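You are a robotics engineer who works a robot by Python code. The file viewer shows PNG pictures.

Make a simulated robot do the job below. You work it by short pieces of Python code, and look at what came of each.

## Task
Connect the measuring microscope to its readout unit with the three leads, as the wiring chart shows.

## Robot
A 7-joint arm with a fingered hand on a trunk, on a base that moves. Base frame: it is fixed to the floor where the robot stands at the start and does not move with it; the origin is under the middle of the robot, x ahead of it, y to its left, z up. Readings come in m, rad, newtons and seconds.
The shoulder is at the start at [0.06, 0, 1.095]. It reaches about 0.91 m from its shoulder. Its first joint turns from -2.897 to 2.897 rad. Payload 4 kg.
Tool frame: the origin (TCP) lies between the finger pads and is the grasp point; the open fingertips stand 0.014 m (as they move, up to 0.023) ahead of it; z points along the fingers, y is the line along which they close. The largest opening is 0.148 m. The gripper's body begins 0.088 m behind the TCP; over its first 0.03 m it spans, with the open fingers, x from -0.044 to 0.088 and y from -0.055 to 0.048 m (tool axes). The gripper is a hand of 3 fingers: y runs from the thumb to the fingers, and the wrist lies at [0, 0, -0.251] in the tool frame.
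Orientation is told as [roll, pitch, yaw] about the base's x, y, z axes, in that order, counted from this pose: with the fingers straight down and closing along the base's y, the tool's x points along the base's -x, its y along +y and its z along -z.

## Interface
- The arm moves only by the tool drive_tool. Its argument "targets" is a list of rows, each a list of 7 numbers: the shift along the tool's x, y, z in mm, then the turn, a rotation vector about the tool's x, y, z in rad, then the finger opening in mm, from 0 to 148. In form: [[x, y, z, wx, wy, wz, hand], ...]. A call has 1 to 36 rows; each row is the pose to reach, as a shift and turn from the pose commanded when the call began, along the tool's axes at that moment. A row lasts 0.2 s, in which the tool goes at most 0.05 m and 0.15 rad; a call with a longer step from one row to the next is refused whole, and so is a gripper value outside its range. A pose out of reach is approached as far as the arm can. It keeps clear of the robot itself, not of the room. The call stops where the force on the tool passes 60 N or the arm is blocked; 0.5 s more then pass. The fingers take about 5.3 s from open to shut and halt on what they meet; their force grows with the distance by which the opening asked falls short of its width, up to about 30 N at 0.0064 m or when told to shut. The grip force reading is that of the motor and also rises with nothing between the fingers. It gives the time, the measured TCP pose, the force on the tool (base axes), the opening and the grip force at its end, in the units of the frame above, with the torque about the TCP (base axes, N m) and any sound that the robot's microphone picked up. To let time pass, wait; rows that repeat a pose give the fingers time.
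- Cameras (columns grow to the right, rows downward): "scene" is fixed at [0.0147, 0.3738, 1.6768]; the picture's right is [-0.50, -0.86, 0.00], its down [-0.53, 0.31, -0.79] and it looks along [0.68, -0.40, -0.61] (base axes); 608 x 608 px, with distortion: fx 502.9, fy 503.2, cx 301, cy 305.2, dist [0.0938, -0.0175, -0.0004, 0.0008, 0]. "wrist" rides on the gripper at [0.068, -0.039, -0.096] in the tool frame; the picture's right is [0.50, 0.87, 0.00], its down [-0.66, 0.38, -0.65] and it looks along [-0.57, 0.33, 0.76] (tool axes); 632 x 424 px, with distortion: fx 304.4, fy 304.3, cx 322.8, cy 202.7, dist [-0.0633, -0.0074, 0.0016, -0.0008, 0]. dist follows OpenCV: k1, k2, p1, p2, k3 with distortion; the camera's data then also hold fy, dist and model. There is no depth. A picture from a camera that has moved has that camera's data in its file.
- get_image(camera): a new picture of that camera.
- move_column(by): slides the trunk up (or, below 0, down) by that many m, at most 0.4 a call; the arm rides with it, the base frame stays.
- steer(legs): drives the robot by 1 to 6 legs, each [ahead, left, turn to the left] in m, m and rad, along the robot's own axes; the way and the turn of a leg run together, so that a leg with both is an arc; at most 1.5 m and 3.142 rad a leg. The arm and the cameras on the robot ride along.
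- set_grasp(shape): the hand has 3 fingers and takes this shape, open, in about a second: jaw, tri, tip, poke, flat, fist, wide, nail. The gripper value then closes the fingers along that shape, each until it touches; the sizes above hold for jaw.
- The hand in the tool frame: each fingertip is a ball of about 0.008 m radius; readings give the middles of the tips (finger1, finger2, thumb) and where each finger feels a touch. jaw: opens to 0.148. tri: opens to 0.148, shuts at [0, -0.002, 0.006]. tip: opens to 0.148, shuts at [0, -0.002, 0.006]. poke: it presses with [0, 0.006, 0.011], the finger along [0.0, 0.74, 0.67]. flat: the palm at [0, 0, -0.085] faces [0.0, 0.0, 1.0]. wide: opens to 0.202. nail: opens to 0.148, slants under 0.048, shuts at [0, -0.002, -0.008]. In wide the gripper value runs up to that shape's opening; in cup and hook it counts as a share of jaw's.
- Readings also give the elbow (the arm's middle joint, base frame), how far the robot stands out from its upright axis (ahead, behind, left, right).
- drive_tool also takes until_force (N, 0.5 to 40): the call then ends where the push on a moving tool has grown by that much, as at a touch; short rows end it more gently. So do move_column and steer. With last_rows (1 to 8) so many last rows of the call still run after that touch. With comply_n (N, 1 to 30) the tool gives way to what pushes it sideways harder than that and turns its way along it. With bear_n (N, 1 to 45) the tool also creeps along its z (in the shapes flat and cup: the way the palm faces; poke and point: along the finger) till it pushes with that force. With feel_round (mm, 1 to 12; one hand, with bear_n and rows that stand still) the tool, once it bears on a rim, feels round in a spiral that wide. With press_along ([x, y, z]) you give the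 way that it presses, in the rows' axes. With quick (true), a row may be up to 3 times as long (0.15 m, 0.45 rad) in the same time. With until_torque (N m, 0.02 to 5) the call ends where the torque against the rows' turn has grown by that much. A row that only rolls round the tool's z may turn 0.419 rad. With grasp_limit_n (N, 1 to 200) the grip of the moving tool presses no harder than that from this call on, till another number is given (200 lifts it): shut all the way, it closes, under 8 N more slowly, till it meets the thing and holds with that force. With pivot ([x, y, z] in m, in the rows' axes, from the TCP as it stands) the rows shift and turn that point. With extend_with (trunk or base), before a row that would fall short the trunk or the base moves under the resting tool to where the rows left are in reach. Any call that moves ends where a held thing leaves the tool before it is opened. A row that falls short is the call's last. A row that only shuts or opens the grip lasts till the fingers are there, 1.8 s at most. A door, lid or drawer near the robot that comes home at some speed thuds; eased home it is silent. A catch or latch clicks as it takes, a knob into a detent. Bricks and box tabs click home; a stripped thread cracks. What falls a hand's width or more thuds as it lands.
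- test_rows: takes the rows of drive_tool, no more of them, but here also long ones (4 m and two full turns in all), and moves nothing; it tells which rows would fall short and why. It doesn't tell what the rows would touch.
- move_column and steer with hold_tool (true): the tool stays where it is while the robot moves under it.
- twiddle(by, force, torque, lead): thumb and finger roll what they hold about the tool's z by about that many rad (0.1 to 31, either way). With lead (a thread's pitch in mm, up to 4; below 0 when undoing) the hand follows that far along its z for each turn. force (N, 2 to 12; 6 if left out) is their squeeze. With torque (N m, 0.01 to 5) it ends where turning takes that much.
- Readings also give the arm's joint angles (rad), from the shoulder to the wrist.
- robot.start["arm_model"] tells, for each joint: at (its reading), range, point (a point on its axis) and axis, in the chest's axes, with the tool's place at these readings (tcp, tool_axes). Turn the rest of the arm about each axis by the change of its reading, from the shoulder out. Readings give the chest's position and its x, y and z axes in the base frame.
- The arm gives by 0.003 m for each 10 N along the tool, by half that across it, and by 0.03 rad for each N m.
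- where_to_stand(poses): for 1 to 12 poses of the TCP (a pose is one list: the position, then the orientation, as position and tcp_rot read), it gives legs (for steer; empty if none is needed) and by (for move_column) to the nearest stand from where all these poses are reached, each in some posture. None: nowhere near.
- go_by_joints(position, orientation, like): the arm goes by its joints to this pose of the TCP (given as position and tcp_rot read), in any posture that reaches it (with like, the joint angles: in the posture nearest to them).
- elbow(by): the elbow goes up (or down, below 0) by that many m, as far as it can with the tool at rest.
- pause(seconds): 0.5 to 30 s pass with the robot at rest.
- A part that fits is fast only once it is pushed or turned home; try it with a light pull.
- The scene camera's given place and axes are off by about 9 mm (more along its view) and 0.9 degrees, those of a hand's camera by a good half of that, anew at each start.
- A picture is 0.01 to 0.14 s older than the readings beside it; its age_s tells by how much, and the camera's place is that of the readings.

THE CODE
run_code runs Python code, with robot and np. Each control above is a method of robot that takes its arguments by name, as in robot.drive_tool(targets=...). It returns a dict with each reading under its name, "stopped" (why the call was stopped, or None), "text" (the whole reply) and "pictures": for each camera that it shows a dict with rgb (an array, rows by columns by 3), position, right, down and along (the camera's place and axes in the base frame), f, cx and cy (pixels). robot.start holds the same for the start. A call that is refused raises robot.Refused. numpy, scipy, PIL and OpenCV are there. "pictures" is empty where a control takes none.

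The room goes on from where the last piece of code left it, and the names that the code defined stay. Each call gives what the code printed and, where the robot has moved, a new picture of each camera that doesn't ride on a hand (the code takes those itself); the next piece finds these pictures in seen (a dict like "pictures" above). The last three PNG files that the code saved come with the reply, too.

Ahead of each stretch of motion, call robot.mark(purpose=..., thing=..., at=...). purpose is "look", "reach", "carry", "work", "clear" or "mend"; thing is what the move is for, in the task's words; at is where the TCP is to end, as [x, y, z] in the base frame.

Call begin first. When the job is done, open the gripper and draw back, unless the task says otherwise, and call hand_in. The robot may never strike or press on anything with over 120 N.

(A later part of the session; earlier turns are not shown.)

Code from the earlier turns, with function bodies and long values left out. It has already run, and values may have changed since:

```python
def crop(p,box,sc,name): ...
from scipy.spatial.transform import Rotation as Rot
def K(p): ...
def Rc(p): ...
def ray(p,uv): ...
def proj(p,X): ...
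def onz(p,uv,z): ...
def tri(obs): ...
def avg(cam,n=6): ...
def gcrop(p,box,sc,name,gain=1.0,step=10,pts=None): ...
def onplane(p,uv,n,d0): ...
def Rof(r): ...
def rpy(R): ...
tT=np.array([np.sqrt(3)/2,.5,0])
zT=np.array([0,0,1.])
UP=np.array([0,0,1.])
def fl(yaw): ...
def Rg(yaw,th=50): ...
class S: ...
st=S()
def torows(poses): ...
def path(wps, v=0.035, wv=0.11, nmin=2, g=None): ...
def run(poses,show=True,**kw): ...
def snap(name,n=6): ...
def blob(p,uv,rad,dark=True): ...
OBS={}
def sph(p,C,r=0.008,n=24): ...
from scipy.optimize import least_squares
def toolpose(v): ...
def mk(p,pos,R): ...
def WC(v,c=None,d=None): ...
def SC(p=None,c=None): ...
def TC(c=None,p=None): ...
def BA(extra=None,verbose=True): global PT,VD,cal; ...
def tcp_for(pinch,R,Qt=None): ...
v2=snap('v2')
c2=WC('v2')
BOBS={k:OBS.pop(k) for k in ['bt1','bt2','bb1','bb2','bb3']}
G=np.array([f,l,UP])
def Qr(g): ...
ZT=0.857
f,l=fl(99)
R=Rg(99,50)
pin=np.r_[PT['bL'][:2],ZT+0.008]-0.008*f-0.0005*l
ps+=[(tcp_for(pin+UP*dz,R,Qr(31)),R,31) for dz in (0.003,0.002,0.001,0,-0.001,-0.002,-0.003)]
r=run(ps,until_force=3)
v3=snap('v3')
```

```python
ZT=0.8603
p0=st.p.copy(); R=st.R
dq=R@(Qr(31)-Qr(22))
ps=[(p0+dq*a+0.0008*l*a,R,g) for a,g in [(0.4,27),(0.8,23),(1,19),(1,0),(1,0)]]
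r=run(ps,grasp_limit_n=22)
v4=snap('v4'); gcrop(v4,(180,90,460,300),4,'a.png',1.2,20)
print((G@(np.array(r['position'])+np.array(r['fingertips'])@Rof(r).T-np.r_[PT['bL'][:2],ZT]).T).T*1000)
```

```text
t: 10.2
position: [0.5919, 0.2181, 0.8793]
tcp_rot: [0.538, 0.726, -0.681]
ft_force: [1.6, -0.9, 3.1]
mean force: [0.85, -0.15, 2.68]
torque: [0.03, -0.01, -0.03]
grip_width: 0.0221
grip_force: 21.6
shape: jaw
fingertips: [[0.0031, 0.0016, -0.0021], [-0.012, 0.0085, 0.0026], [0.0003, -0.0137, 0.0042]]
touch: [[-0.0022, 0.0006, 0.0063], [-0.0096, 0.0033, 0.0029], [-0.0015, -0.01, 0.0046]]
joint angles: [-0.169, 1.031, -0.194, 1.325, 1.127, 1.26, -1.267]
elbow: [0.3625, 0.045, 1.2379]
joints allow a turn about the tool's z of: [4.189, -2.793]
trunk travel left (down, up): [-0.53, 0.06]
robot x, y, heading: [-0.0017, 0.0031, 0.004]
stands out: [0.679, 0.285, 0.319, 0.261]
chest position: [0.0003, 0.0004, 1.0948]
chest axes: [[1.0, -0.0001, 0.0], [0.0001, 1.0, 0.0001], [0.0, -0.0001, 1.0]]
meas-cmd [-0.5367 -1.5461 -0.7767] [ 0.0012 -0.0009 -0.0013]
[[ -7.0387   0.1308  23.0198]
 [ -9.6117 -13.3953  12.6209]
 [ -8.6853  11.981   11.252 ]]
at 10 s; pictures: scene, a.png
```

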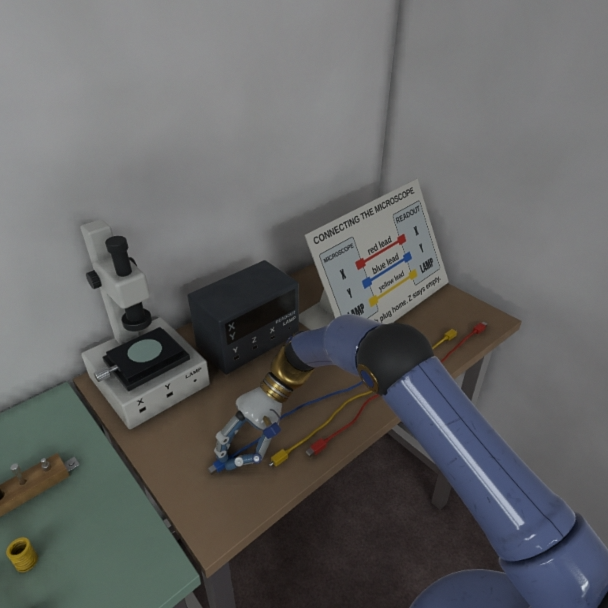

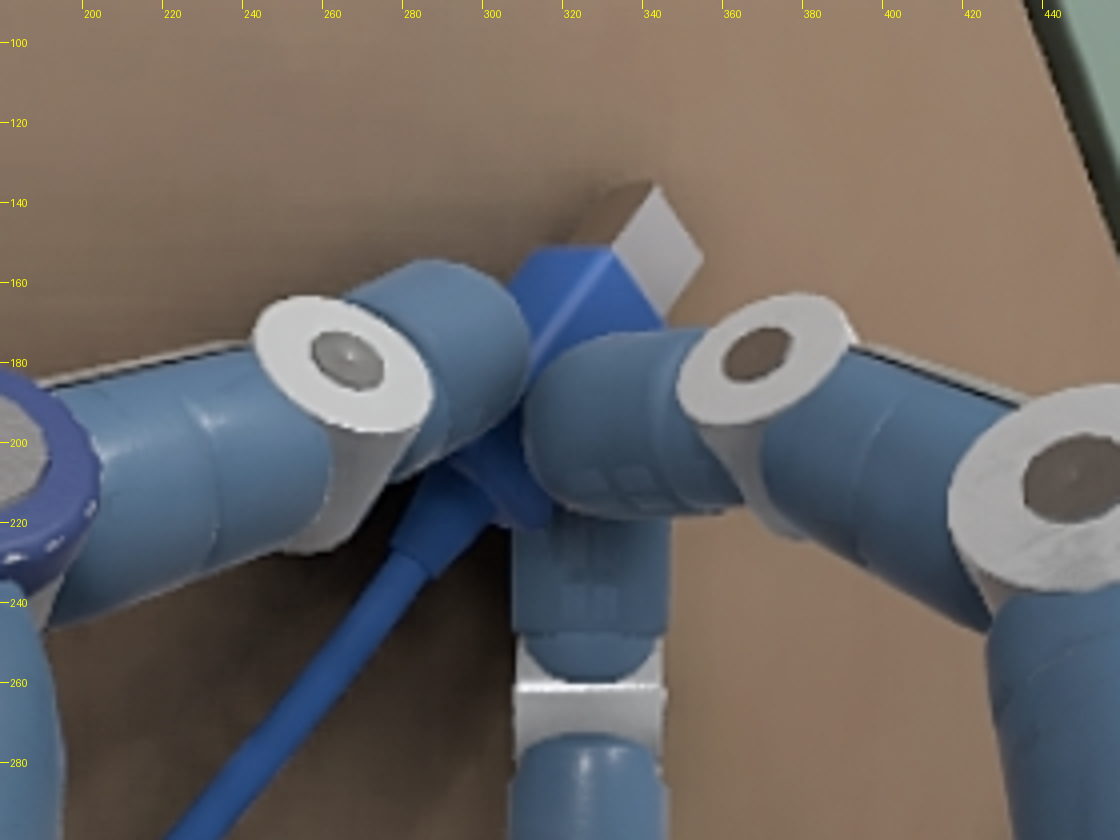

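```python
gcrop(v4,(265,125,365,245),9,'a.png',1.2,10)
OBS['bb4']={'v3':(305,150.3),'v1':(330,149.8)}
def ex(c,cams,Pn):
    return [(Pn['bb4'][2]-ZT-0.0005)/0.001,(Pn['bb4'][0]-Pn['bb1'][0])/5e-4,(Pn['bb4'][1]-Pn['bb1'][1])/5e-4,(Pn['bt1'][2]-Pn['bt2'][2])/1e-4]+[(Pn[k][2]-Pn['bL'][2])/4e-4 for k in ('bb1','bb2','bb3','yf','yL','rL')]
BA(ex)
for k in ['bt1','bt2','bb1','bb2','bb3','bb4']: print(k,G@(PT[k]-PT['bL'])*1000)
c3=WC('v3')
for uv in [(271,228.7),(240,263),(335.5,134),(326,136)]:
    print(uv,[G@(onplane(c3,uv,l,l@PT['bL']+o)-PT['bL'])*1000 for o in (-0.0005,0.0055)])
```

```text
cost 17.29566031377622 cal [ 0.0017 -0.0002  0.0002  0.0026 -0.0002  0.0077  0.0034 -0.0014  0.0055  0.008  -0.0023  0.0083] 
sd [0.0007 0.0005 0.0009 0.0023 0.0024 0.0025 0.0027 0.004  0.0029 0.004  0.003  0.0035]
mX [0.7665 0.3189 0.8977] [0.0014 0.0011 0.0012] {'v0': [-0.4, -0.1], 'v1': [0.1, 0.1], 's': [-0.0, 0.2]}
mY [0.7777 0.26   0.8977] [0.0013 0.0009 0.0012] {'v0': [-0.2, -0.1], 'v1': [0.1, -0.0], 's': [-0.0, 0.3], 'v2': [-0.0, 0.0]}
mL [0.7889 0.2012 0.8977] [0.0015 0.0009 0.0012] {'v0': [-0.0, -0.1], 'v1': [0.2, 0.0], 's': [0.1, 0.3], 'v2': [0.1, 0.1]}
bL [0.5902 0.2251 0.8723] [0.0008 0.0008 0.0009] {'v0': [0.0, 0.1], 'v1': [-0.2, -0.1], 's': [-0.2, -0.2]}
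yL [0.5486 0.1255 0.8723] [0.001  0.0009 0.001 ] {'v0': [0.1, -0.0], 's': [0.0, -0.1]}
rL [0.5335 0.0485 0.8722] [0.0011 0.0009 0.001 ] {'v0': [0.3, -0.1], 's': [0.1, -0.3]}
rX [ 0.8311 -0.0053  0.8961] [0.0025 0.0012 0.0022] {'v0': [-0.0, 0.0], 's': [0.0, 0.0]}
rZ [0.8215 0.0455 0.8961] [0.0026 0.001  0.0022] {'v1': [0.0, -0.0], 's': [0.0, -0.1]}
chart [ 0.7241 -0.1532  0.8587] [0.0024 0.0011 0.0025] {'v0': [-0.1, 0.1], 's': [0.0, 0.1]}
yf [0.5461 0.1396 0.8722] [0.0007 0.0007 0.001 ] {'v0': [-0.2, 0.1], 'v2': [-0.0, -0.0], 's': [-0.0, -0.1]}
bt1 [0.5803 0.2501 0.8699] [0.0009 0.0014 0.0018] {'v1': [-0.1, 0.1], 'v2': [0.0, 0.3], 'v3': [0.0, -0.3]}
bt2 [0.5921 0.2521 0.8699] [0.001  0.0014 0.0018] {'v1': [-0.1, 0.0], 'v2': [0.0, 0.1], 'v3': [0.0, -0.1]}
bb1 [0.581  0.2383 0.8724] [0.0007 0.0008 0.0009] {'v1': [0.2, 0.0], 'v2': [-0.3, -0.1], 'v3': [0.0, 0.0]}
bb2 [0.5955 0.2404 0.8722] [0.0007 0.0008 0.001 ] {'v1': [0.0, -0.1], 'v2': [-0.1, -0.3], 'v3': [0.1, 0.3]}
bb3 [0.6002 0.2121 0.8723] [0.0008 0.0007 0.001 ] {'v1': [-0.3, -0.3], 'v2': [0.5, -0.0], 'v3': [-0.2, 0.1]}
bb4 [0.5807 0.238  0.8595] [0.0007 0.0008 0.001 ] {'v3': [-0.0, -0.0], 'v1': [0.4, 0.3]}
bt1 [26.2382  5.8409 -2.4102]
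bt2 [26.2691 -6.1144 -2.41  ]
bb1 [14.3766  6.9687  0.1495]
bb2 [14.2235 -7.6888 -0.0644]
bb3 [-14.4889  -7.8269   0.06  ]
bb4 [ 14.1725   7.3425 -12.7489]
(271, 228.7) [array([-25.4375,  -0.5   ,  -5.5221]), array([-27.7987,   5.5   ,   4.0147])]
(240, 263) [array([-43.872,  -0.5  ,  -7.763]), array([-44.5955,   5.5   ,   1.9729])]
(335.5, 134) [array([ 35.1678,  -0.5   , -13.8836]), array([27.4223,  5.5   , -3.6039])]
(326, 136) [array([ 33.953 ,  -0.5   , -20.2028]), array([26.3155,  5.5   , -9.3617])]
at 10 s; pictures: a.png
```

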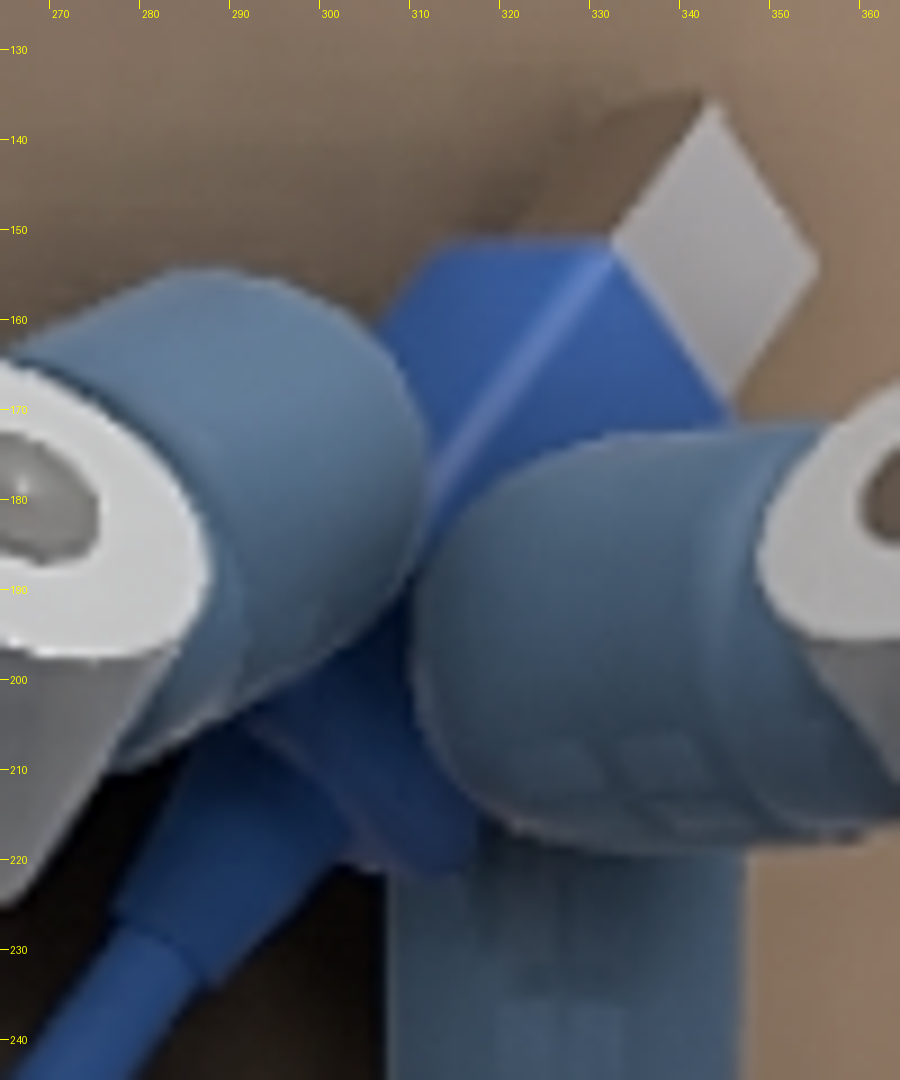

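```python
PO=PT['bL']-0.0065*UP-0.0002*l
M0={'t1':((26.3,6,4.1),(335.6,135.5)),'t2':((26.3,-6,4.1),(347.7,154.3)),'b1':((14.4,7.2,6.6),(323.7,150.6)),'b4':((14.2,7.5,-6.2),(305,150.2)),'b2':((14.2,-7.5,6.5),(339,174)),
    'b3':((-14.5,-7.6,6.5),(304,221.7)),'b0':((-14.4,7.2,6.4),(285.5,199)),'sr':((-25.3,0,0),(271,228.7))}
MOD={}
for k,(m,uv) in M0.items():
    X=PO+G.T@np.array(m)/1000; o,d=ray(c3,uv); MOD[k]=G@(o+d*(d@(X-o))-PO); print(k,MOD[k]*1000)
RGT=Rg(0,50).T   # grasp frame -> tool
def inhand(obs,tips,mod=None,verbose=True,tipx=0.0263):
    mod=MOD if mod is None else mod; cam=TC(); pc=RGT.T@(np.array(tips[1])+np.array(tips[2]))/2
    def res(x):
        Rp=Rot.from_euler('xyz',x[3:]).as_matrix()
        r=[(proj(cam,RGT@(x[:3]+Rp@mod[k]))[0]-uv)/(0.3 if k in('t1','t2','b1','tip') else 0.6) for k,uv in obs.items()]
        r.append([(Rp.T@(pc-x[:3]))[1]/0.0005,x[3]/0.05]); return np.concatenate(r)
    s=least_squares(res,np.array([.008,0,-.012,0,0,0]),x_scale=[1e-3]*3+[.02]*3); x=s.x
    Rp=Rot.from_euler('xyz',x[3:]).as_matrix(); tip=x[:3]+Rp@np.array([tipx,0,0])
    if verbose: print('centre',x[:3]*1000,'tip',tip*1000,'roll,pitch(down),yaw',np.degrees(x[3:]),'sd',np.degrees(np.sqrt(np.diag(np.linalg.inv(s.jac.T@s.jac)))[3:]),'cost',s.cost,'pinch in plug',Rp.T@(pc-x[:3])*1000)
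    return RGT@tip,RGT@Rp
tipT,RpT=inhand({'t1':(343.7,135.5),'t2':(355.6,154.2),'b1':(332.3,151.2),'b4':(313,151.2),'b3':(314.5,222),'sr':(282.7,230.3)},v4['tips'])
```

```text
t1 [26.1298  5.8343  4.07  ]
t2 [26.2775 -6.0554  4.1221]
b1 [14.3609  7.1392  6.6104]
b4 [14.1976  7.5655 -6.2355]
b2 [14.2585 -7.3451  6.4247]
b3 [-14.3935  -7.678    6.5968]
b0 [-14.0417   6.7717   6.7891]
sr [-25.2976  -0.6554   0.4129]
centre [  6.659   -1.0353 -12.9803] tip [ 32.9528  -0.6151 -13.3613] roll,pitch(down),yaw [-0.7343  0.83    0.9157] sd [0.8326 0.5785 0.4208] cost 2.025822342921646 pinch in plug [-8.2246  0.4178  5.8053]
at 10 s; pictures: none, as the robot has not moved
```

```python
robot.mark(purpose='carry',thing='blue lead plug to microscope socket Y',at=[0.735,0.252,0.911])
r=run(path([(st.p+np.array([0.003,0,0.03]),st.R)],v=0.01))
v5=snap('v5'); gcrop(v5,(265,125,365,245),9,'a.png',1.2,10)
```

```text
t: 11.5
position: [0.5952, 0.2212, 0.9083]
tcp_rot: [0.537, 0.727, -0.683]
ft_force: [0.3, -0.2, -0.4]
torque: [-0.01, -0.01, -0.02]
grip_width: 0.0221
grip_force: 17.7
shape: jaw
fingertips: [[0.0024, 0.002, -0.0004], [-0.0119, 0.0086, 0.0031], [0.0003, -0.015, 0.0033]]
touch: [[-0.0025, 0.0031, 0.0073], [-0.0099, 0.0034, 0.0031], [-0.0016, -0.0113, 0.0041]]
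joint angles: [-0.171, 0.983, -0.197, 1.318, 1.103, 1.286, -1.216]
elbow: [0.3557, 0.0459, 1.2491]
joints allow a turn about the tool's z of: [4.189, -2.967]
trunk travel left (down, up): [-0.53, 0.06]
robot x, y, heading: [-0.0017, 0.0031, 0.004]
stands out: [0.682, 0.285, 0.319, 0.261]
chest position: [0.0005, 0.0006, 1.0947]
chest axes: [[1.0, 0.0, -0.0001], [0.0, 1.0, -0.0001], [0.0001, 0.0001, 1.0]]
meas-cmd [-0.2367  1.5539 -1.7767] [ 0.0012  0.0003 -0.0027]
at 11 s; pictures: scene, a.png
```

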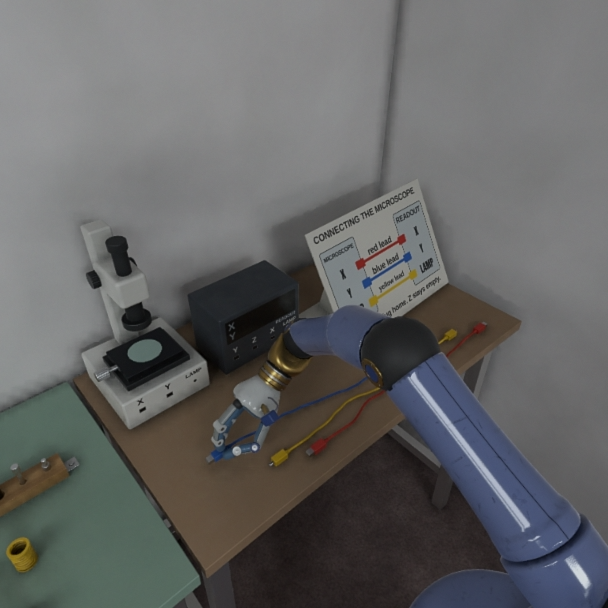

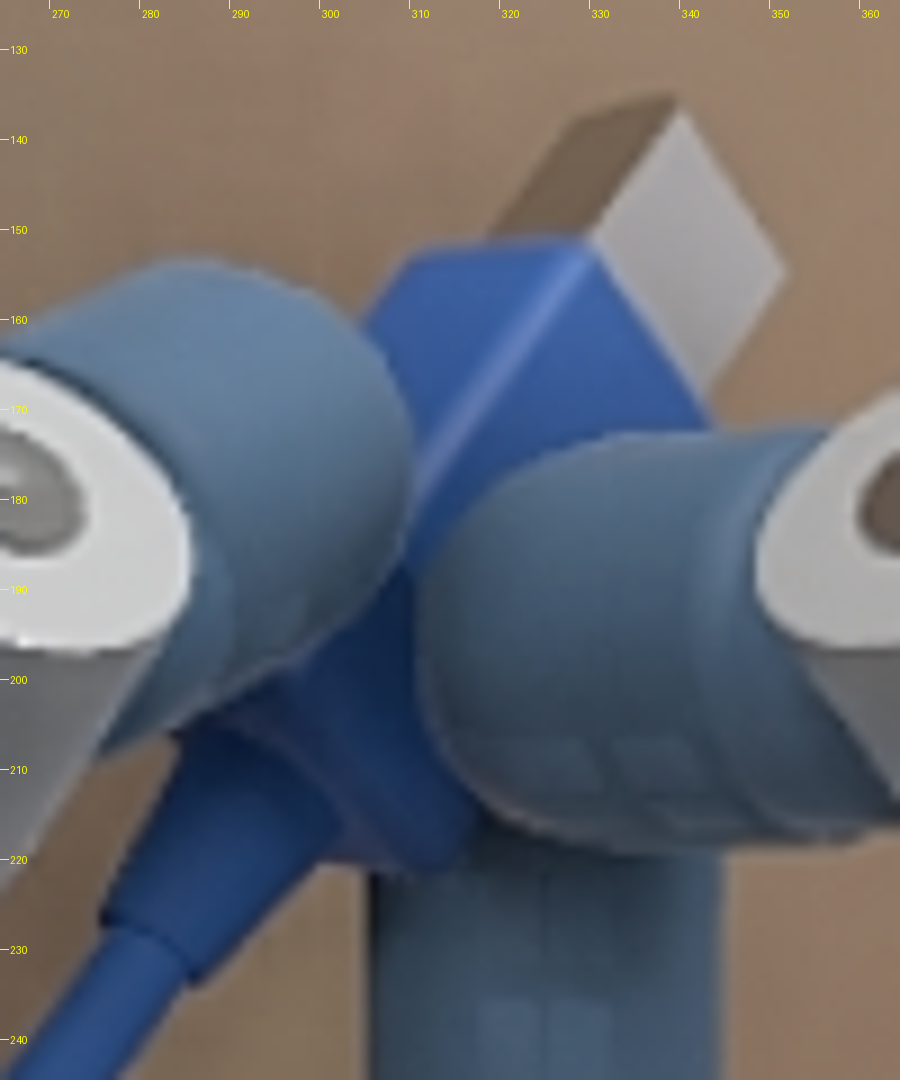

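```python
tipT,RpT=inhand({'t1':(340.2,136.3),'t2':(352.2,154.8),'b1':(329.8,151.2),'b4':(310.5,152.3),'b3':(313.5,222),'sr':(281.2,230)},v5['tips'])
def Rz(d): return Rot.from_euler('z',d,degrees=True).as_matrix()
def pose_for(tip,yaw,pitch=0):
    R=Rz(yaw)@Rot.from_euler('y',pitch,degrees=True).as_matrix()@RpT.T; return np.array(tip)-R@tipT,R
pf,pl=fl(10.9)
wps=[pose_for([0.68,0.255,0.905],45),pose_for(PT['mY']-0.012*pf,10.9)]
r=run(path(wps,v=0.02,wv=0.1))
v6=snap('v6'); gcrop(v6,(0,0,632,424),2,'a.png',1.2,50); gcrop(v6,(265,100,400,245),7,'b.png',1.2,10,proj(WC('v6'),PT['mY']))
```

```text
centre [  6.1538  -0.7371 -13.7853] tip [ 32.4038  -0.7568 -15.4065] roll,pitch(down),yaw [-1.1269  3.5341 -0.0431] sd [0.8268 0.5612 0.4118] cost 1.2315655233403084 pinch in plug [-8.3552  0.4812  6.1623]
t: 16.0
position: [0.7331, 0.2505, 0.909]
tcp_rot: [0.582, 0.781, -2.193]
ft_force: [0.5, -0.3, 0.4]
torque: [0.01, -0.03, 0.05]
grip_width: 0.0226
grip_force: 22.0
shape: jaw
fingertips: [[0.0033, 0.0017, -0.0008], [-0.0112, 0.0067, 0.0031], [0.0002, -0.0152, 0.0028]]
touch: [[-0.0023, 0.002, 0.0073], [-0.0097, 0.0031, 0.0034], [-0.0017, -0.0116, 0.0033]]
joint angles: [-0.78, 0.965, -0.541, 1.553, 2.806, 0.211, -1.25]
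elbow: [0.2806, 0.1928, 1.2606]
joints allow a turn about the tool's z of: [4.363, -3.491]
trunk travel left (down, up): [-0.53, 0.06]
robot x, y, heading: [-0.0017, 0.0031, 0.004]
stands out: [0.751, 0.285, 0.332, 0.261]
chest position: [0.0005, 0.0006, 1.0945]
chest axes: [[1.0, 0.0, -0.0002], [0.0, 1.0, -0.0001], [0.0002, 0.0001, 1.0]]
meas-cmd [-0.0155 -1.4282 -2.0554] [-0.0054 -0.0023 -0.0043]
at 16 s; pictures: scene, a.png, b.png
```

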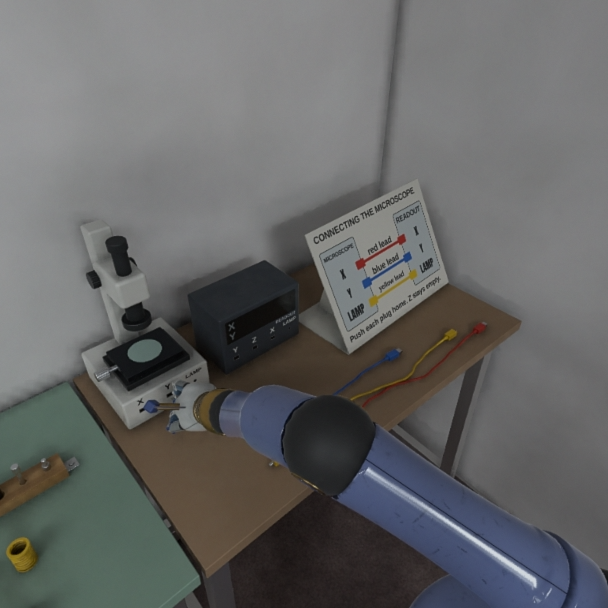

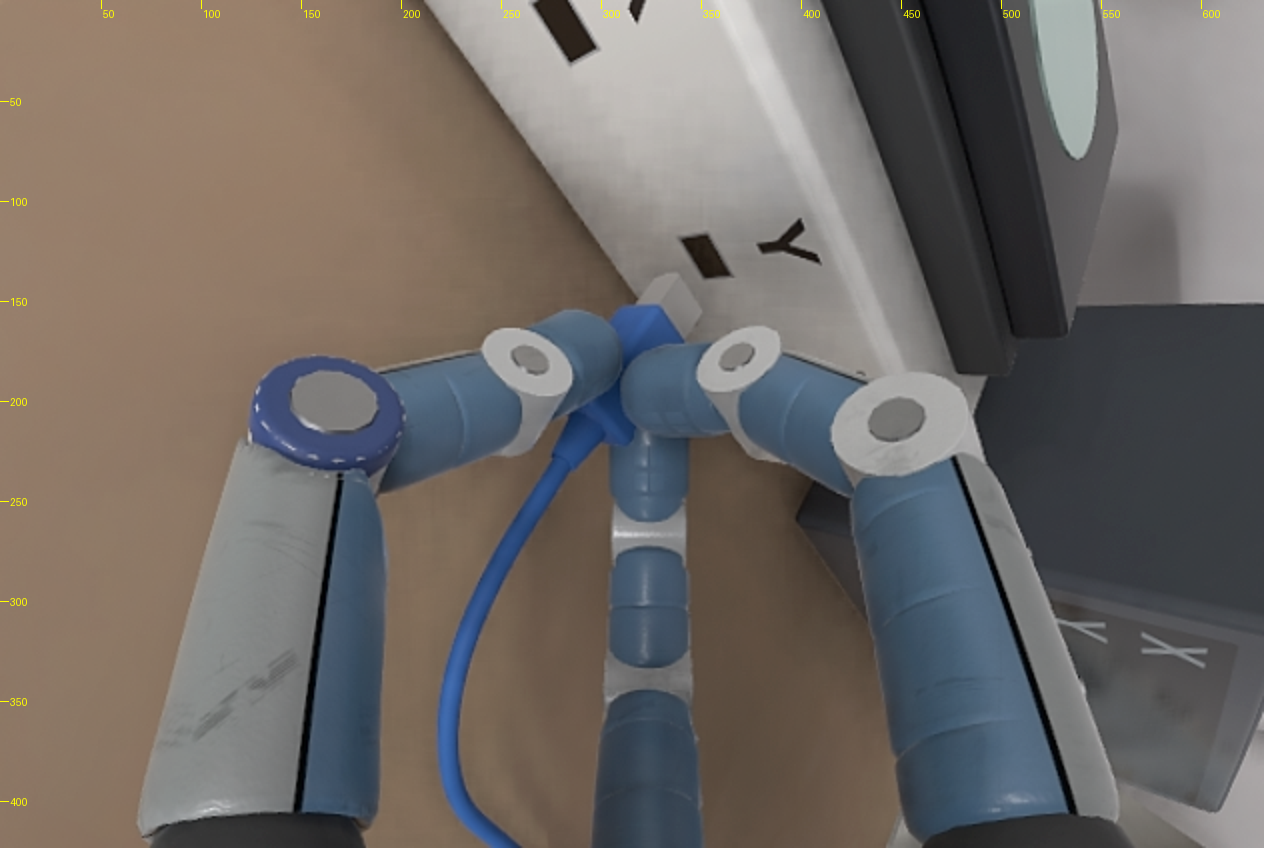

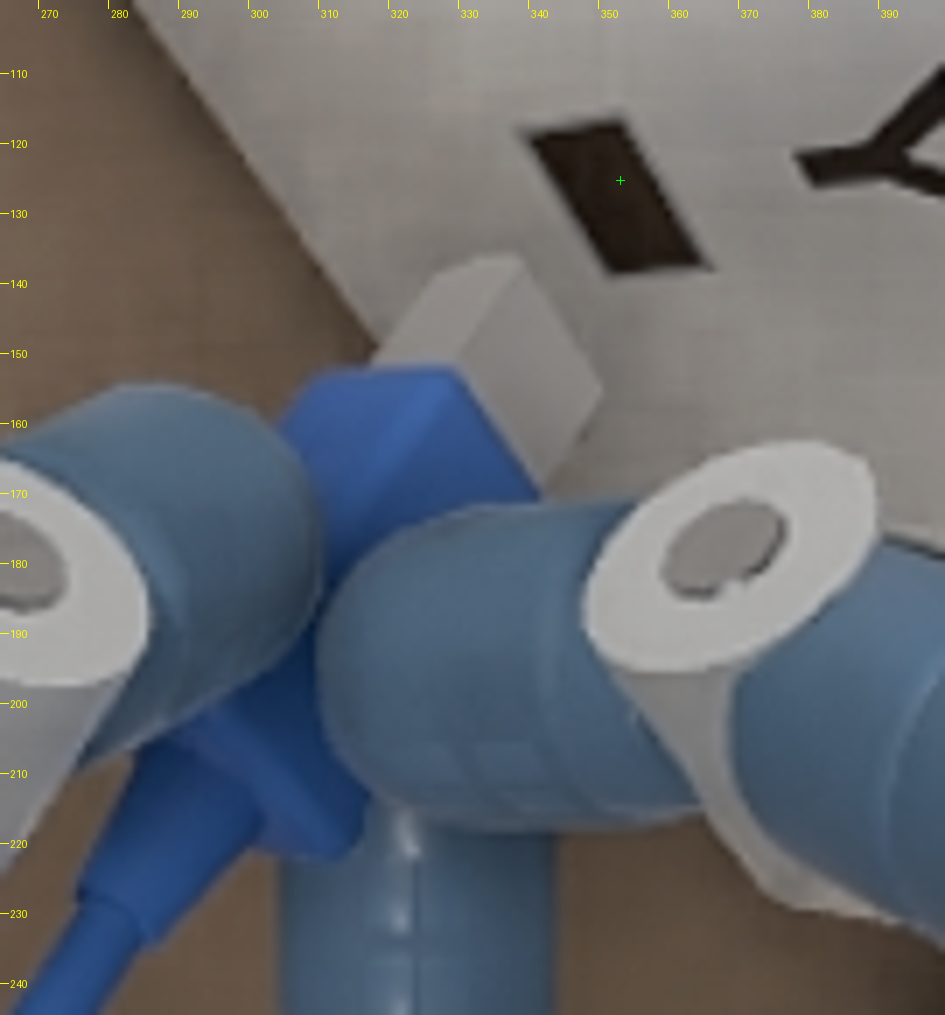

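```python
from scipy.ndimage import map_coordinates
def edgeline(p,a,b,t0=0.15,t1=0.85,w=2.5):
    a=np.array(a,float);b=np.array(b,float); d=(b-a)/np.linalg.norm(b-a); n=np.array([-d[1],d[0]]); img=p['rgb'].astype(float)
    pts=[]; ss=np.linspace(-w,w,41)
    for t in np.linspace(t0,t1,12):
        c=a+t*(b-a); xy=c+ss[:,None]*n
        pr=np.array([map_coordinates(img[...,k],[xy[:,1],xy[:,0]],order=1) for k in range(3)])
        g=np.linalg.norm(np.gradient(pr,axis=1),axis=0); g=np.clip(g-0.35*g.max(),0,None); pts.append(c+n*(g@ss)/g.sum())
    pts=np.array(pts); m=pts.mean(0); return m,np.linalg.svd(pts-m)[2][0]
def isect(L1,L2):
    t=np.linalg.solve(np.array([L1[1],-L2[1]]).T,L2[0]-L1[0]); return L1[0]+t[0]*L1[1]
def quad(p,c):
    for it in range(2):
        L=[edgeline(p,c[i],c[(i+1)%4]) for i in range(4)]; c=np.array([isect(L[i-1],L[i]) for i in range(4)])
    return c,isect((c[0],c[2]-c[0]),(c[1],c[3]-c[1]))
hq,hc=quad(v6,[(338.6,118),(353.3,115.8),(366.3,138),(351.5,139.2)]); print(hq,hc)
for v,c in [(v3,[(323.7,150.5),(335.5,135.3),(347.5,154.2),(337,169)]),(v5,[(329.8,151.2),(340.2,136.3),(352.2,154.8),(342,169.5)]),(v6,[(328.5,152),(338.7,137),(350.7,155.3),(341,170)])]: print(quad(v,c)[0])
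gcrop(v6,(300,108,370,178),14,'a.png',1.2,5,hq); gcrop(v6,(265,190,335,245),14,'b.png',1.4,5); gcrop(v6,(255,0,325,45),14,'c.png',1.2,5)
```

```text
[[339.1554 118.695 ]
 [353.1719 116.3332]
 [365.5311 137.482 ]
 [351.65   138.9875]] [352.3804 128.115 ]
[[323.5973 150.9125]
 [335.8887 135.69  ]
 [347.6807 154.4307]
 [336.5947 169.5198]]
[[329.5657 151.0981]
 [339.9844 136.5157]
 [352.1947 154.6029]
 [342.3739 169.3497]]
[[328.9717 151.354 ]
 [339.0184 136.851 ]
 [351.1032 155.137 ]
 [341.7844 169.765 ]]
at 16 s; pictures: a.png, b.png, c.png
```

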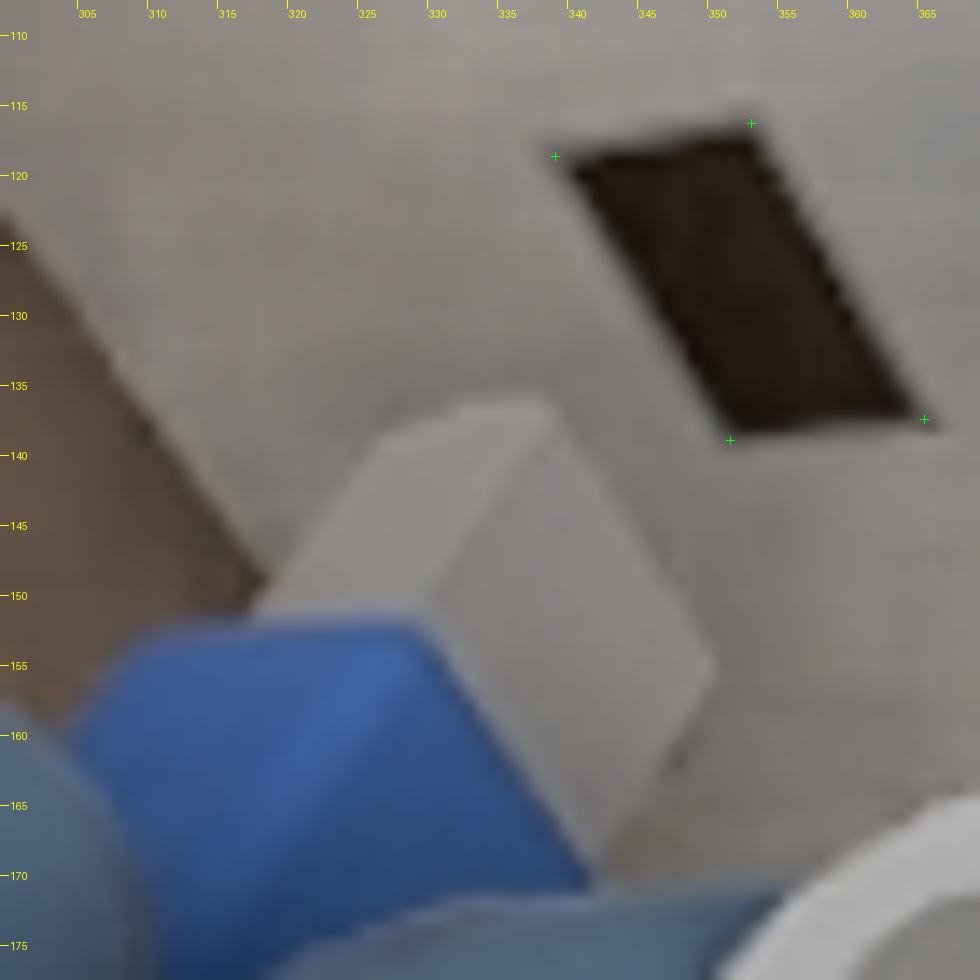

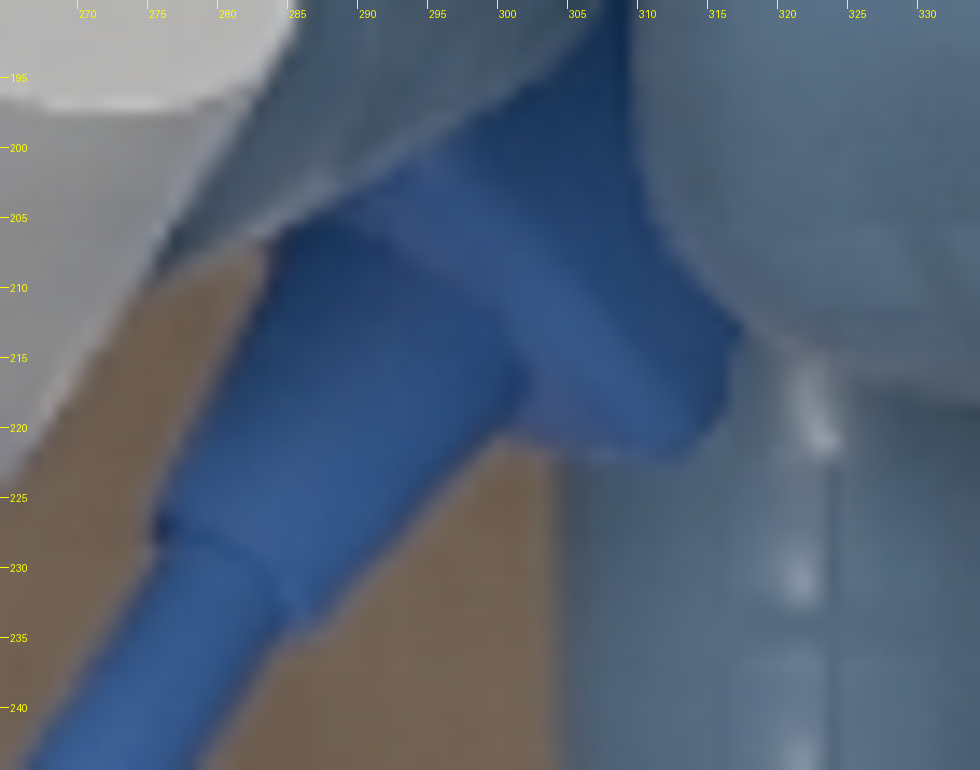

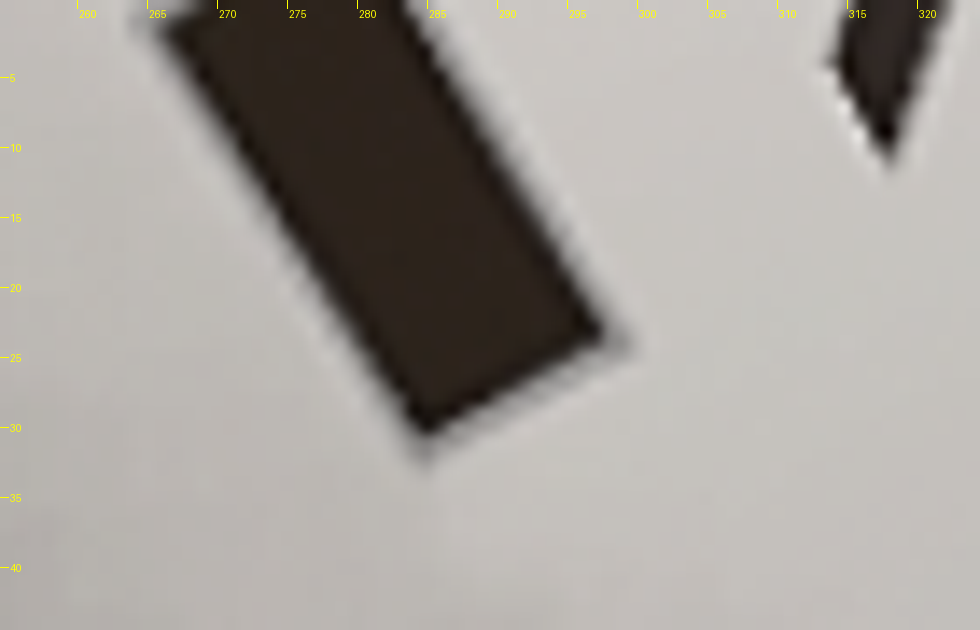

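```python
HW,HH=0.0064,0.0045
def corners(dl,q,idx=(0,1,2,3)):  # image order: left-bottom, left-top, right-top, right-bottom
    m=[(HW,-HH),(HW,HH),(-HW,HH),(-HW,-HH)]
    return [((dl+m[i][0],m[i][1]),np.array(uv)) for i,uv in zip(idx,q)]
def panelfit(view,S0,obs,yaw=10.9,sd=0.0012):
    cam=WC(view); pf,pl=fl(yaw)
    def res(x): return np.concatenate([(proj(cam,S0+x+pl*m[0]+UP*m[1])[0]-uv)/0.4 for m,uv in obs]+[x/sd])
    s=least_squares(res,np.zeros(3),x_scale=1e-3); print('socket shift f,l,u',np.array([pf,pl,UP])@s.x*1000,'cost',s.cost)
    return S0+s.x
def offs(view,Sx,yaw=10.9):
    cam=WC(view); Gp=np.array([*fl(yaw),UP]); d=Gp@(Sx-cam['P']-cam['R']@tipT)
    print('socket - tip (f,l,u) mm',d*1000,' plug rpy',Rot.from_matrix(Gp@cam['R']@RpT).as_euler('xyz',degrees=True)); return d
o=corners(0,hq)+corners(0.06,[(265.5,1.3),(298,23.5),(284.8,31)],(0,2,3))
panelfit('v6',PT['mY'],o,sd=0.02)
Sx=panelfit('v6',PT['mY'],o)
tipT,RpT=inhand({'t1':(338.9,136.7),'t2':(351.1,155.1),'b1':(329,151.5),'b4':(309.7,153),'b3':(313.5,222.5),'sr':(280.8,230.7)},(v4['tips']+v5['tips']+v6['tips'])/3)
d=offs('v6',Sx)
c6=WC('v6')
print(np.array([onplane(c6,uv,pf,pf@Sx)-Sx for uv in hq])@np.array([pl,UP]).T*1000)
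print(np.array([onplane(c6,uv,pf,pf@Sx)-Sx for uv in [(212.5,0),(284,100),(318.5,149)]])@np.array([pl,UP]).T*1000)
```

```text
socket shift f,l,u [-0.7748 -1.1148 -0.7783] cost 5.518283140249627
socket shift f,l,u [-0.7855 -1.1074 -0.7625] cost 6.361286634038441
centre [  5.7124  -0.5947 -13.7136] tip [ 31.9305  -0.6368 -15.7879] roll,pitch(down),yaw [-1.2597  4.5237 -0.0918] sd [0.8236 0.5543 0.4111] cost 1.7185035961611708 pinch in plug [-8.0303  0.494   5.9893]
socket - tip (f,l,u) mm [12.0271  1.2373  1.9733]  plug rpy [-0.4165  0.8722 -0.3206]
[[ 6.7033 -4.572 ]
 [ 6.6499  4.6334]
 [-6.5283  4.7034]
 [-6.5621 -4.5416]]
[[ 79.9931 -33.6622]
 [ 24.1563 -33.7443]
 [-11.3319 -33.885 ]]
at 16 s; pictures: none, as the robot has not moved
```

```python
def shifted(d,rot=(0,0,0),yaw=10.9):
    # shift commanded pose by d (f,l,u) and turn about the plug tip by rot (deg, about f,l,u)
    Gp=np.array([*fl(yaw),UP]); dR=Rot.from_rotvec(Gp.T@np.radians(rot)).as_matrix()
    tip=st.p+st.R@tipT+Gp.T@np.array(d); R=dR@st.R; return tip-R@tipT,R
robot.mark(purpose='work',thing='push blue plug into microscope socket Y',at=list(st.p+0.024*pf))
r=run(path([shifted([d[0]-0.002,d[1],d[2]],(0.3,-1.0,0.3))],v=0.004))
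v7=snap('v7'); gcrop(v7,(300,108,370,178),14,'a.png',1.2,5,proj(WC('v7'),Sx)); gcrop(v7,(240,0,400,245),4,'b.png',1.2,10)
```

```text
t: 17.3
position: [0.7425, 0.2547, 0.9115]
tcp_rot: [0.592, 0.804, -2.182]
ft_force: [0.4, 0.6, 0.9]
torque: [0.0, 0.03, 0.04]
grip_width: 0.023
grip_force: 21.9
shape: jaw
fingertips: [[0.0033, 0.0006, -0.0007], [-0.0121, 0.0078, 0.0026], [0.0002, -0.0152, 0.0028]]
touch: [[-0.0013, 0.0024, 0.0078], [-0.0096, 0.0039, 0.0031], [-0.0015, -0.0109, 0.0035]]
joint angles: [-0.798, 1.0, -0.586, 1.522, 2.723, 0.237, -1.126]
elbow: [0.2815, 0.2022, 1.2513]
joints allow a turn about the tool's z of: [4.363, -3.491]
trunk travel left (down, up): [-0.53, 0.06]
robot x, y, heading: [-0.0017, 0.0031, 0.004]
stands out: [0.761, 0.285, 0.333, 0.261]
chest position: [0.001, -0.0002, 1.0954]
chest axes: [[1.0, 0.0, -0.0001], [0.0, 1.0, 0.0], [0.0001, 0.0, 1.0]]
meas-cmd [-0.041  -0.0555 -0.9546] [ 0.001  -0.0051 -0.0058]
at 17 s; pictures: scene, a.png, b.png
```

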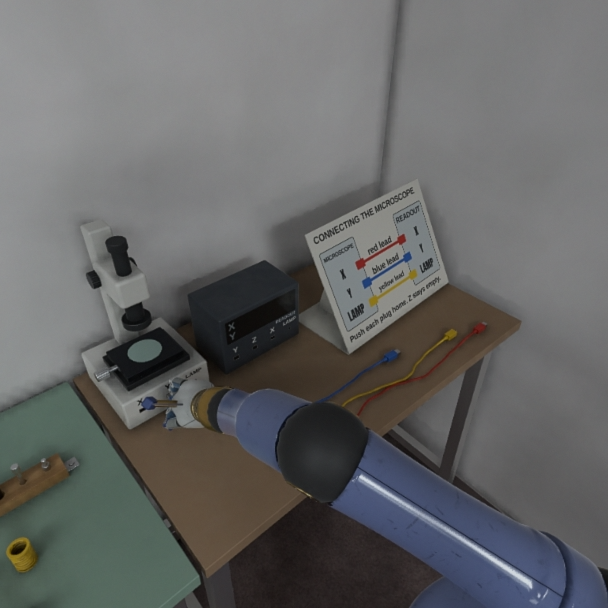

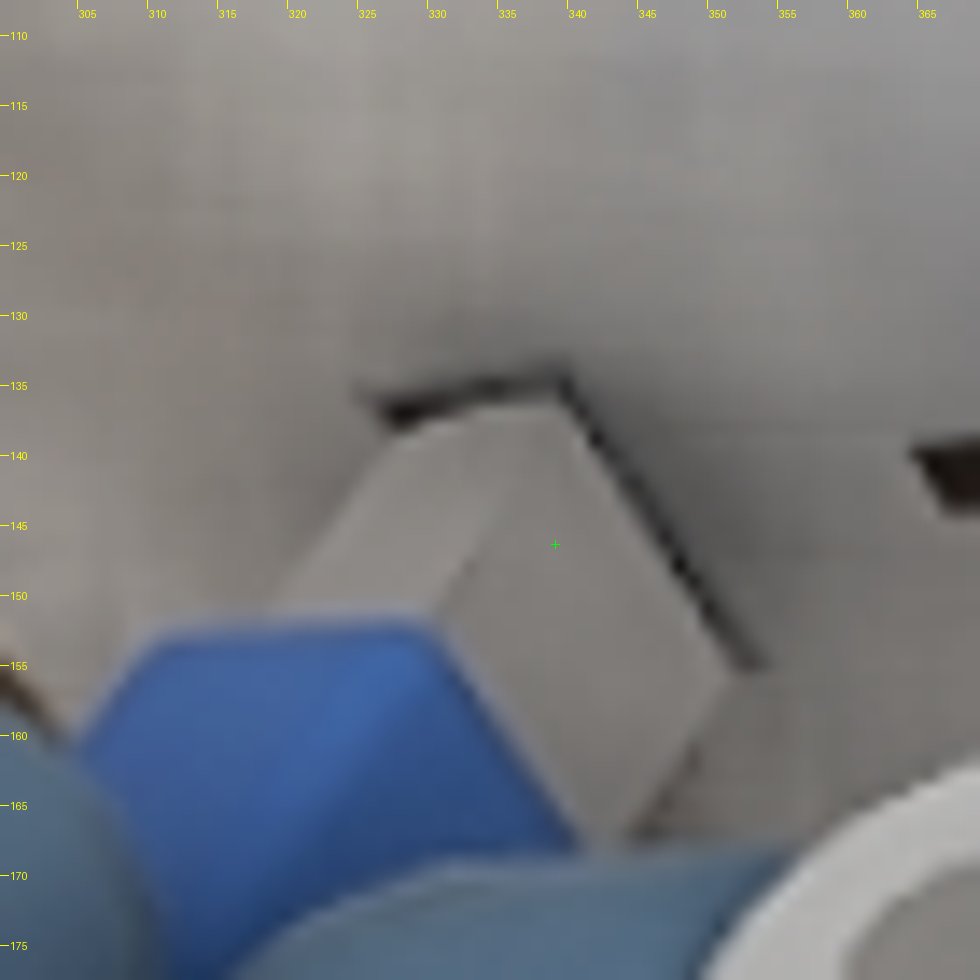

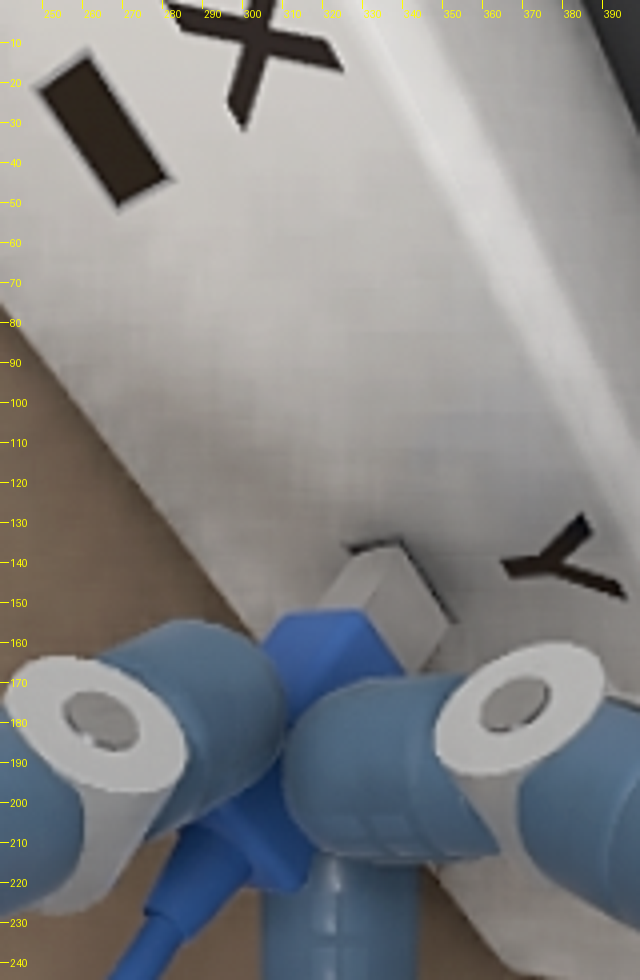

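```python
HW,HH=0.0066,0.0046
xq,xc=quad(v7,[(248.5,21.5),(261.5,12),(282,44),(269,51.5)]); print(xq)
o=corners(0.06,xq)+corners(0,[(325.3,135.7),(339.6,133.7),(353.7,155.3)],(0,1,2))
Sx=panelfit('v7',Sx,o)
tipT,RpT=inhand({'t1':(339.3,136.8),'t2':(351.5,155.3),'b1':(329.4,151.7),'b4':(310.1,153),'b3':(314,222.5),'sr':(281,230.7)},(v7['tips']+v5['tips']+v6['tips'])/3)
d=offs('v7',Sx)
```

```text
[[248.9469  22.3701]
 [261.4578  13.1627]
 [281.8976  43.8163]
 [268.7339  51.4206]]
socket shift f,l,u [ 0.7112  0.0502 -0.1668] cost 9.065733532982147
centre [  5.6421  -0.5428 -13.3659] tip [ 31.8545  -0.6963 -15.505 ] roll,pitch(down),yaw [-1.3364  4.6652 -0.3356] sd [0.8218 0.5508 0.4096] cost 3.073852584080104 pinch in plug [-8.2637  0.7106  5.596 ]
socket - tip (f,l,u) mm [ 2.3768 -1.0064 -2.0976]  plug rpy [ 0.1364 -0.1945 -0.1984]
at 17 s; pictures: none, as the robot has not moved
```

```python
ps=[(*shifted([x,-0.0008,-0.0016]),0) for x in (0.001,0.002,0.004,0.006,0.008,0.010,0.012,0.0135,0.015,0.0165,0.018)]
pA=np.array(st.r['position'])
r=run(ps,until_force=8)
Gp=np.array([pf,pl,UP]); print('moved',Gp@(np.array(r['position'])-pA)*1000,'F',Gp@r['ft_force'])
v8=snap('v8'); gcrop(v8,(220,0,400,245),4,'b.png',1.2,10)
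```

```text
t: 19.6
position: [0.7531, 0.2557, 0.9097]
tcp_rot: [0.59, 0.803, -2.179]
ft_force: [-4.3, -0.1, -0.2]
torque: [0.01, -0.01, 0.02]
grip_width: 0.023
grip_force: 21.9
shape: jaw
fingertips: [[0.0023, 0.0012, -0.0012], [-0.0124, 0.0075, 0.0036], [0.0002, -0.0152, 0.0028]]
touch: [[-0.0017, -0.0005, 0.0067], [-0.0092, 0.0029, 0.0032], [-0.0022, -0.011, 0.0037]]
joint angles: [-0.805, 1.035, -0.625, 1.475, 2.583, 0.236, -0.955]
elbow: [0.2866, 0.2057, 1.2426]
joints allow a turn about the tool's z of: [4.363, -3.665]
trunk travel left (down, up): [-0.53, 0.06]
robot x, y, heading: [-0.0016, 0.0031, 0.004]
stands out: [0.769, 0.285, 0.334, 0.261]
chest position: [0.0004, -0.0003, 1.094]
chest axes: [[1.0, -0.0001, 0.0002], [0.0001, 1.0, -0.0001], [-0.0002, 0.0001, 1.0]]
stopped in row 9: the force on the tool changed by as much as was asked; the commanded pose now lies on the row's line, as far along as the tool got
meas-cmd [-7.2676 -1.6736 -1.1546] [ 0.001  -0.0034 -0.0013]
moved [10.5979 -1.0225 -1.8   ] F [-4.2413  0.7149 -0.2   ]
at 20 s; pictures: scene, b.png
```

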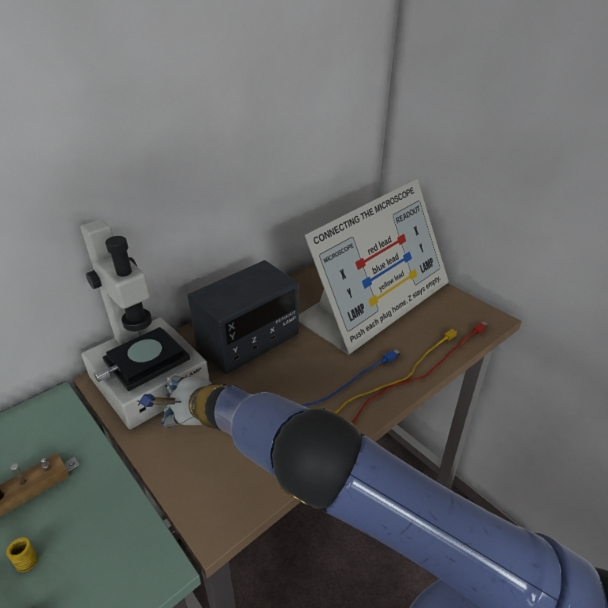

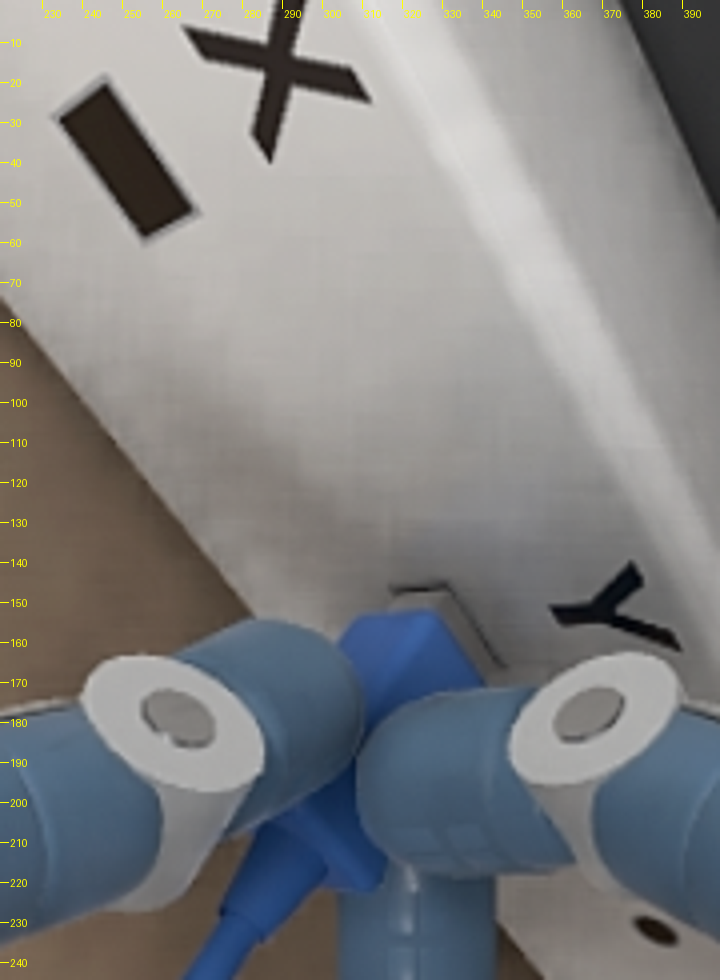

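```python
ps=[(*shifted([x,0,0]),0) for x in np.arange(1,9)*0.0015]
r=run(ps,until_force=14)
print('moved',Gp@(np.array(r['position'])-pA)*1000,'F',Gp@r['ft_force'])
v9=snap('v9'); gcrop(v9,(260,110,400,245),7,'b.png',1.2,10)
```

```text
t: 21.7
position: [0.7588, 0.2561, 0.91]
tcp_rot: [0.583, 0.799, -2.183]
ft_force: [-13.5, -2.5, 1.5]
torque: [0.0, 0.08, 0.01]
grip_width: 0.024
grip_force: 21.6
shape: jaw
fingertips: [[0.0025, -0.0009, -0.0033], [-0.0121, 0.0049, 0.0016], [0.0, -0.016, 0.004]]
touch: [[-0.0022, -0.0007, 0.0058], [-0.0103, 0.0026, 0.0029], [-0.0021, -0.0124, 0.0026]]
joint angles: [-0.778, 1.044, -0.604, 1.435, 2.517, 0.211, -0.904]
elbow: [0.2922, 0.2004, 1.2425]
joints allow a turn about the tool's z of: [4.363, -3.665]
trunk travel left (down, up): [-0.53, 0.06]
robot x, y, heading: [-0.0018, 0.0031, 0.004]
stands out: [0.775, 0.285, 0.335, 0.261]
chest position: [-0.0003, 0.0003, 1.0968]
chest axes: [[1.0, 0.0001, 0.0012], [-0.0001, 1.0, 0.0], [-0.0012, 0.0, 1.0]]
heard: snap
meas-cmd [-6.0835 -1.8691  0.3   ] [-0.0005  0.0063  0.001 ]
moved [16.2707 -1.7075 -1.5   ] F [-13.7292   0.0979   1.5   ]
at 22 s; pictures: scene, b.png
```

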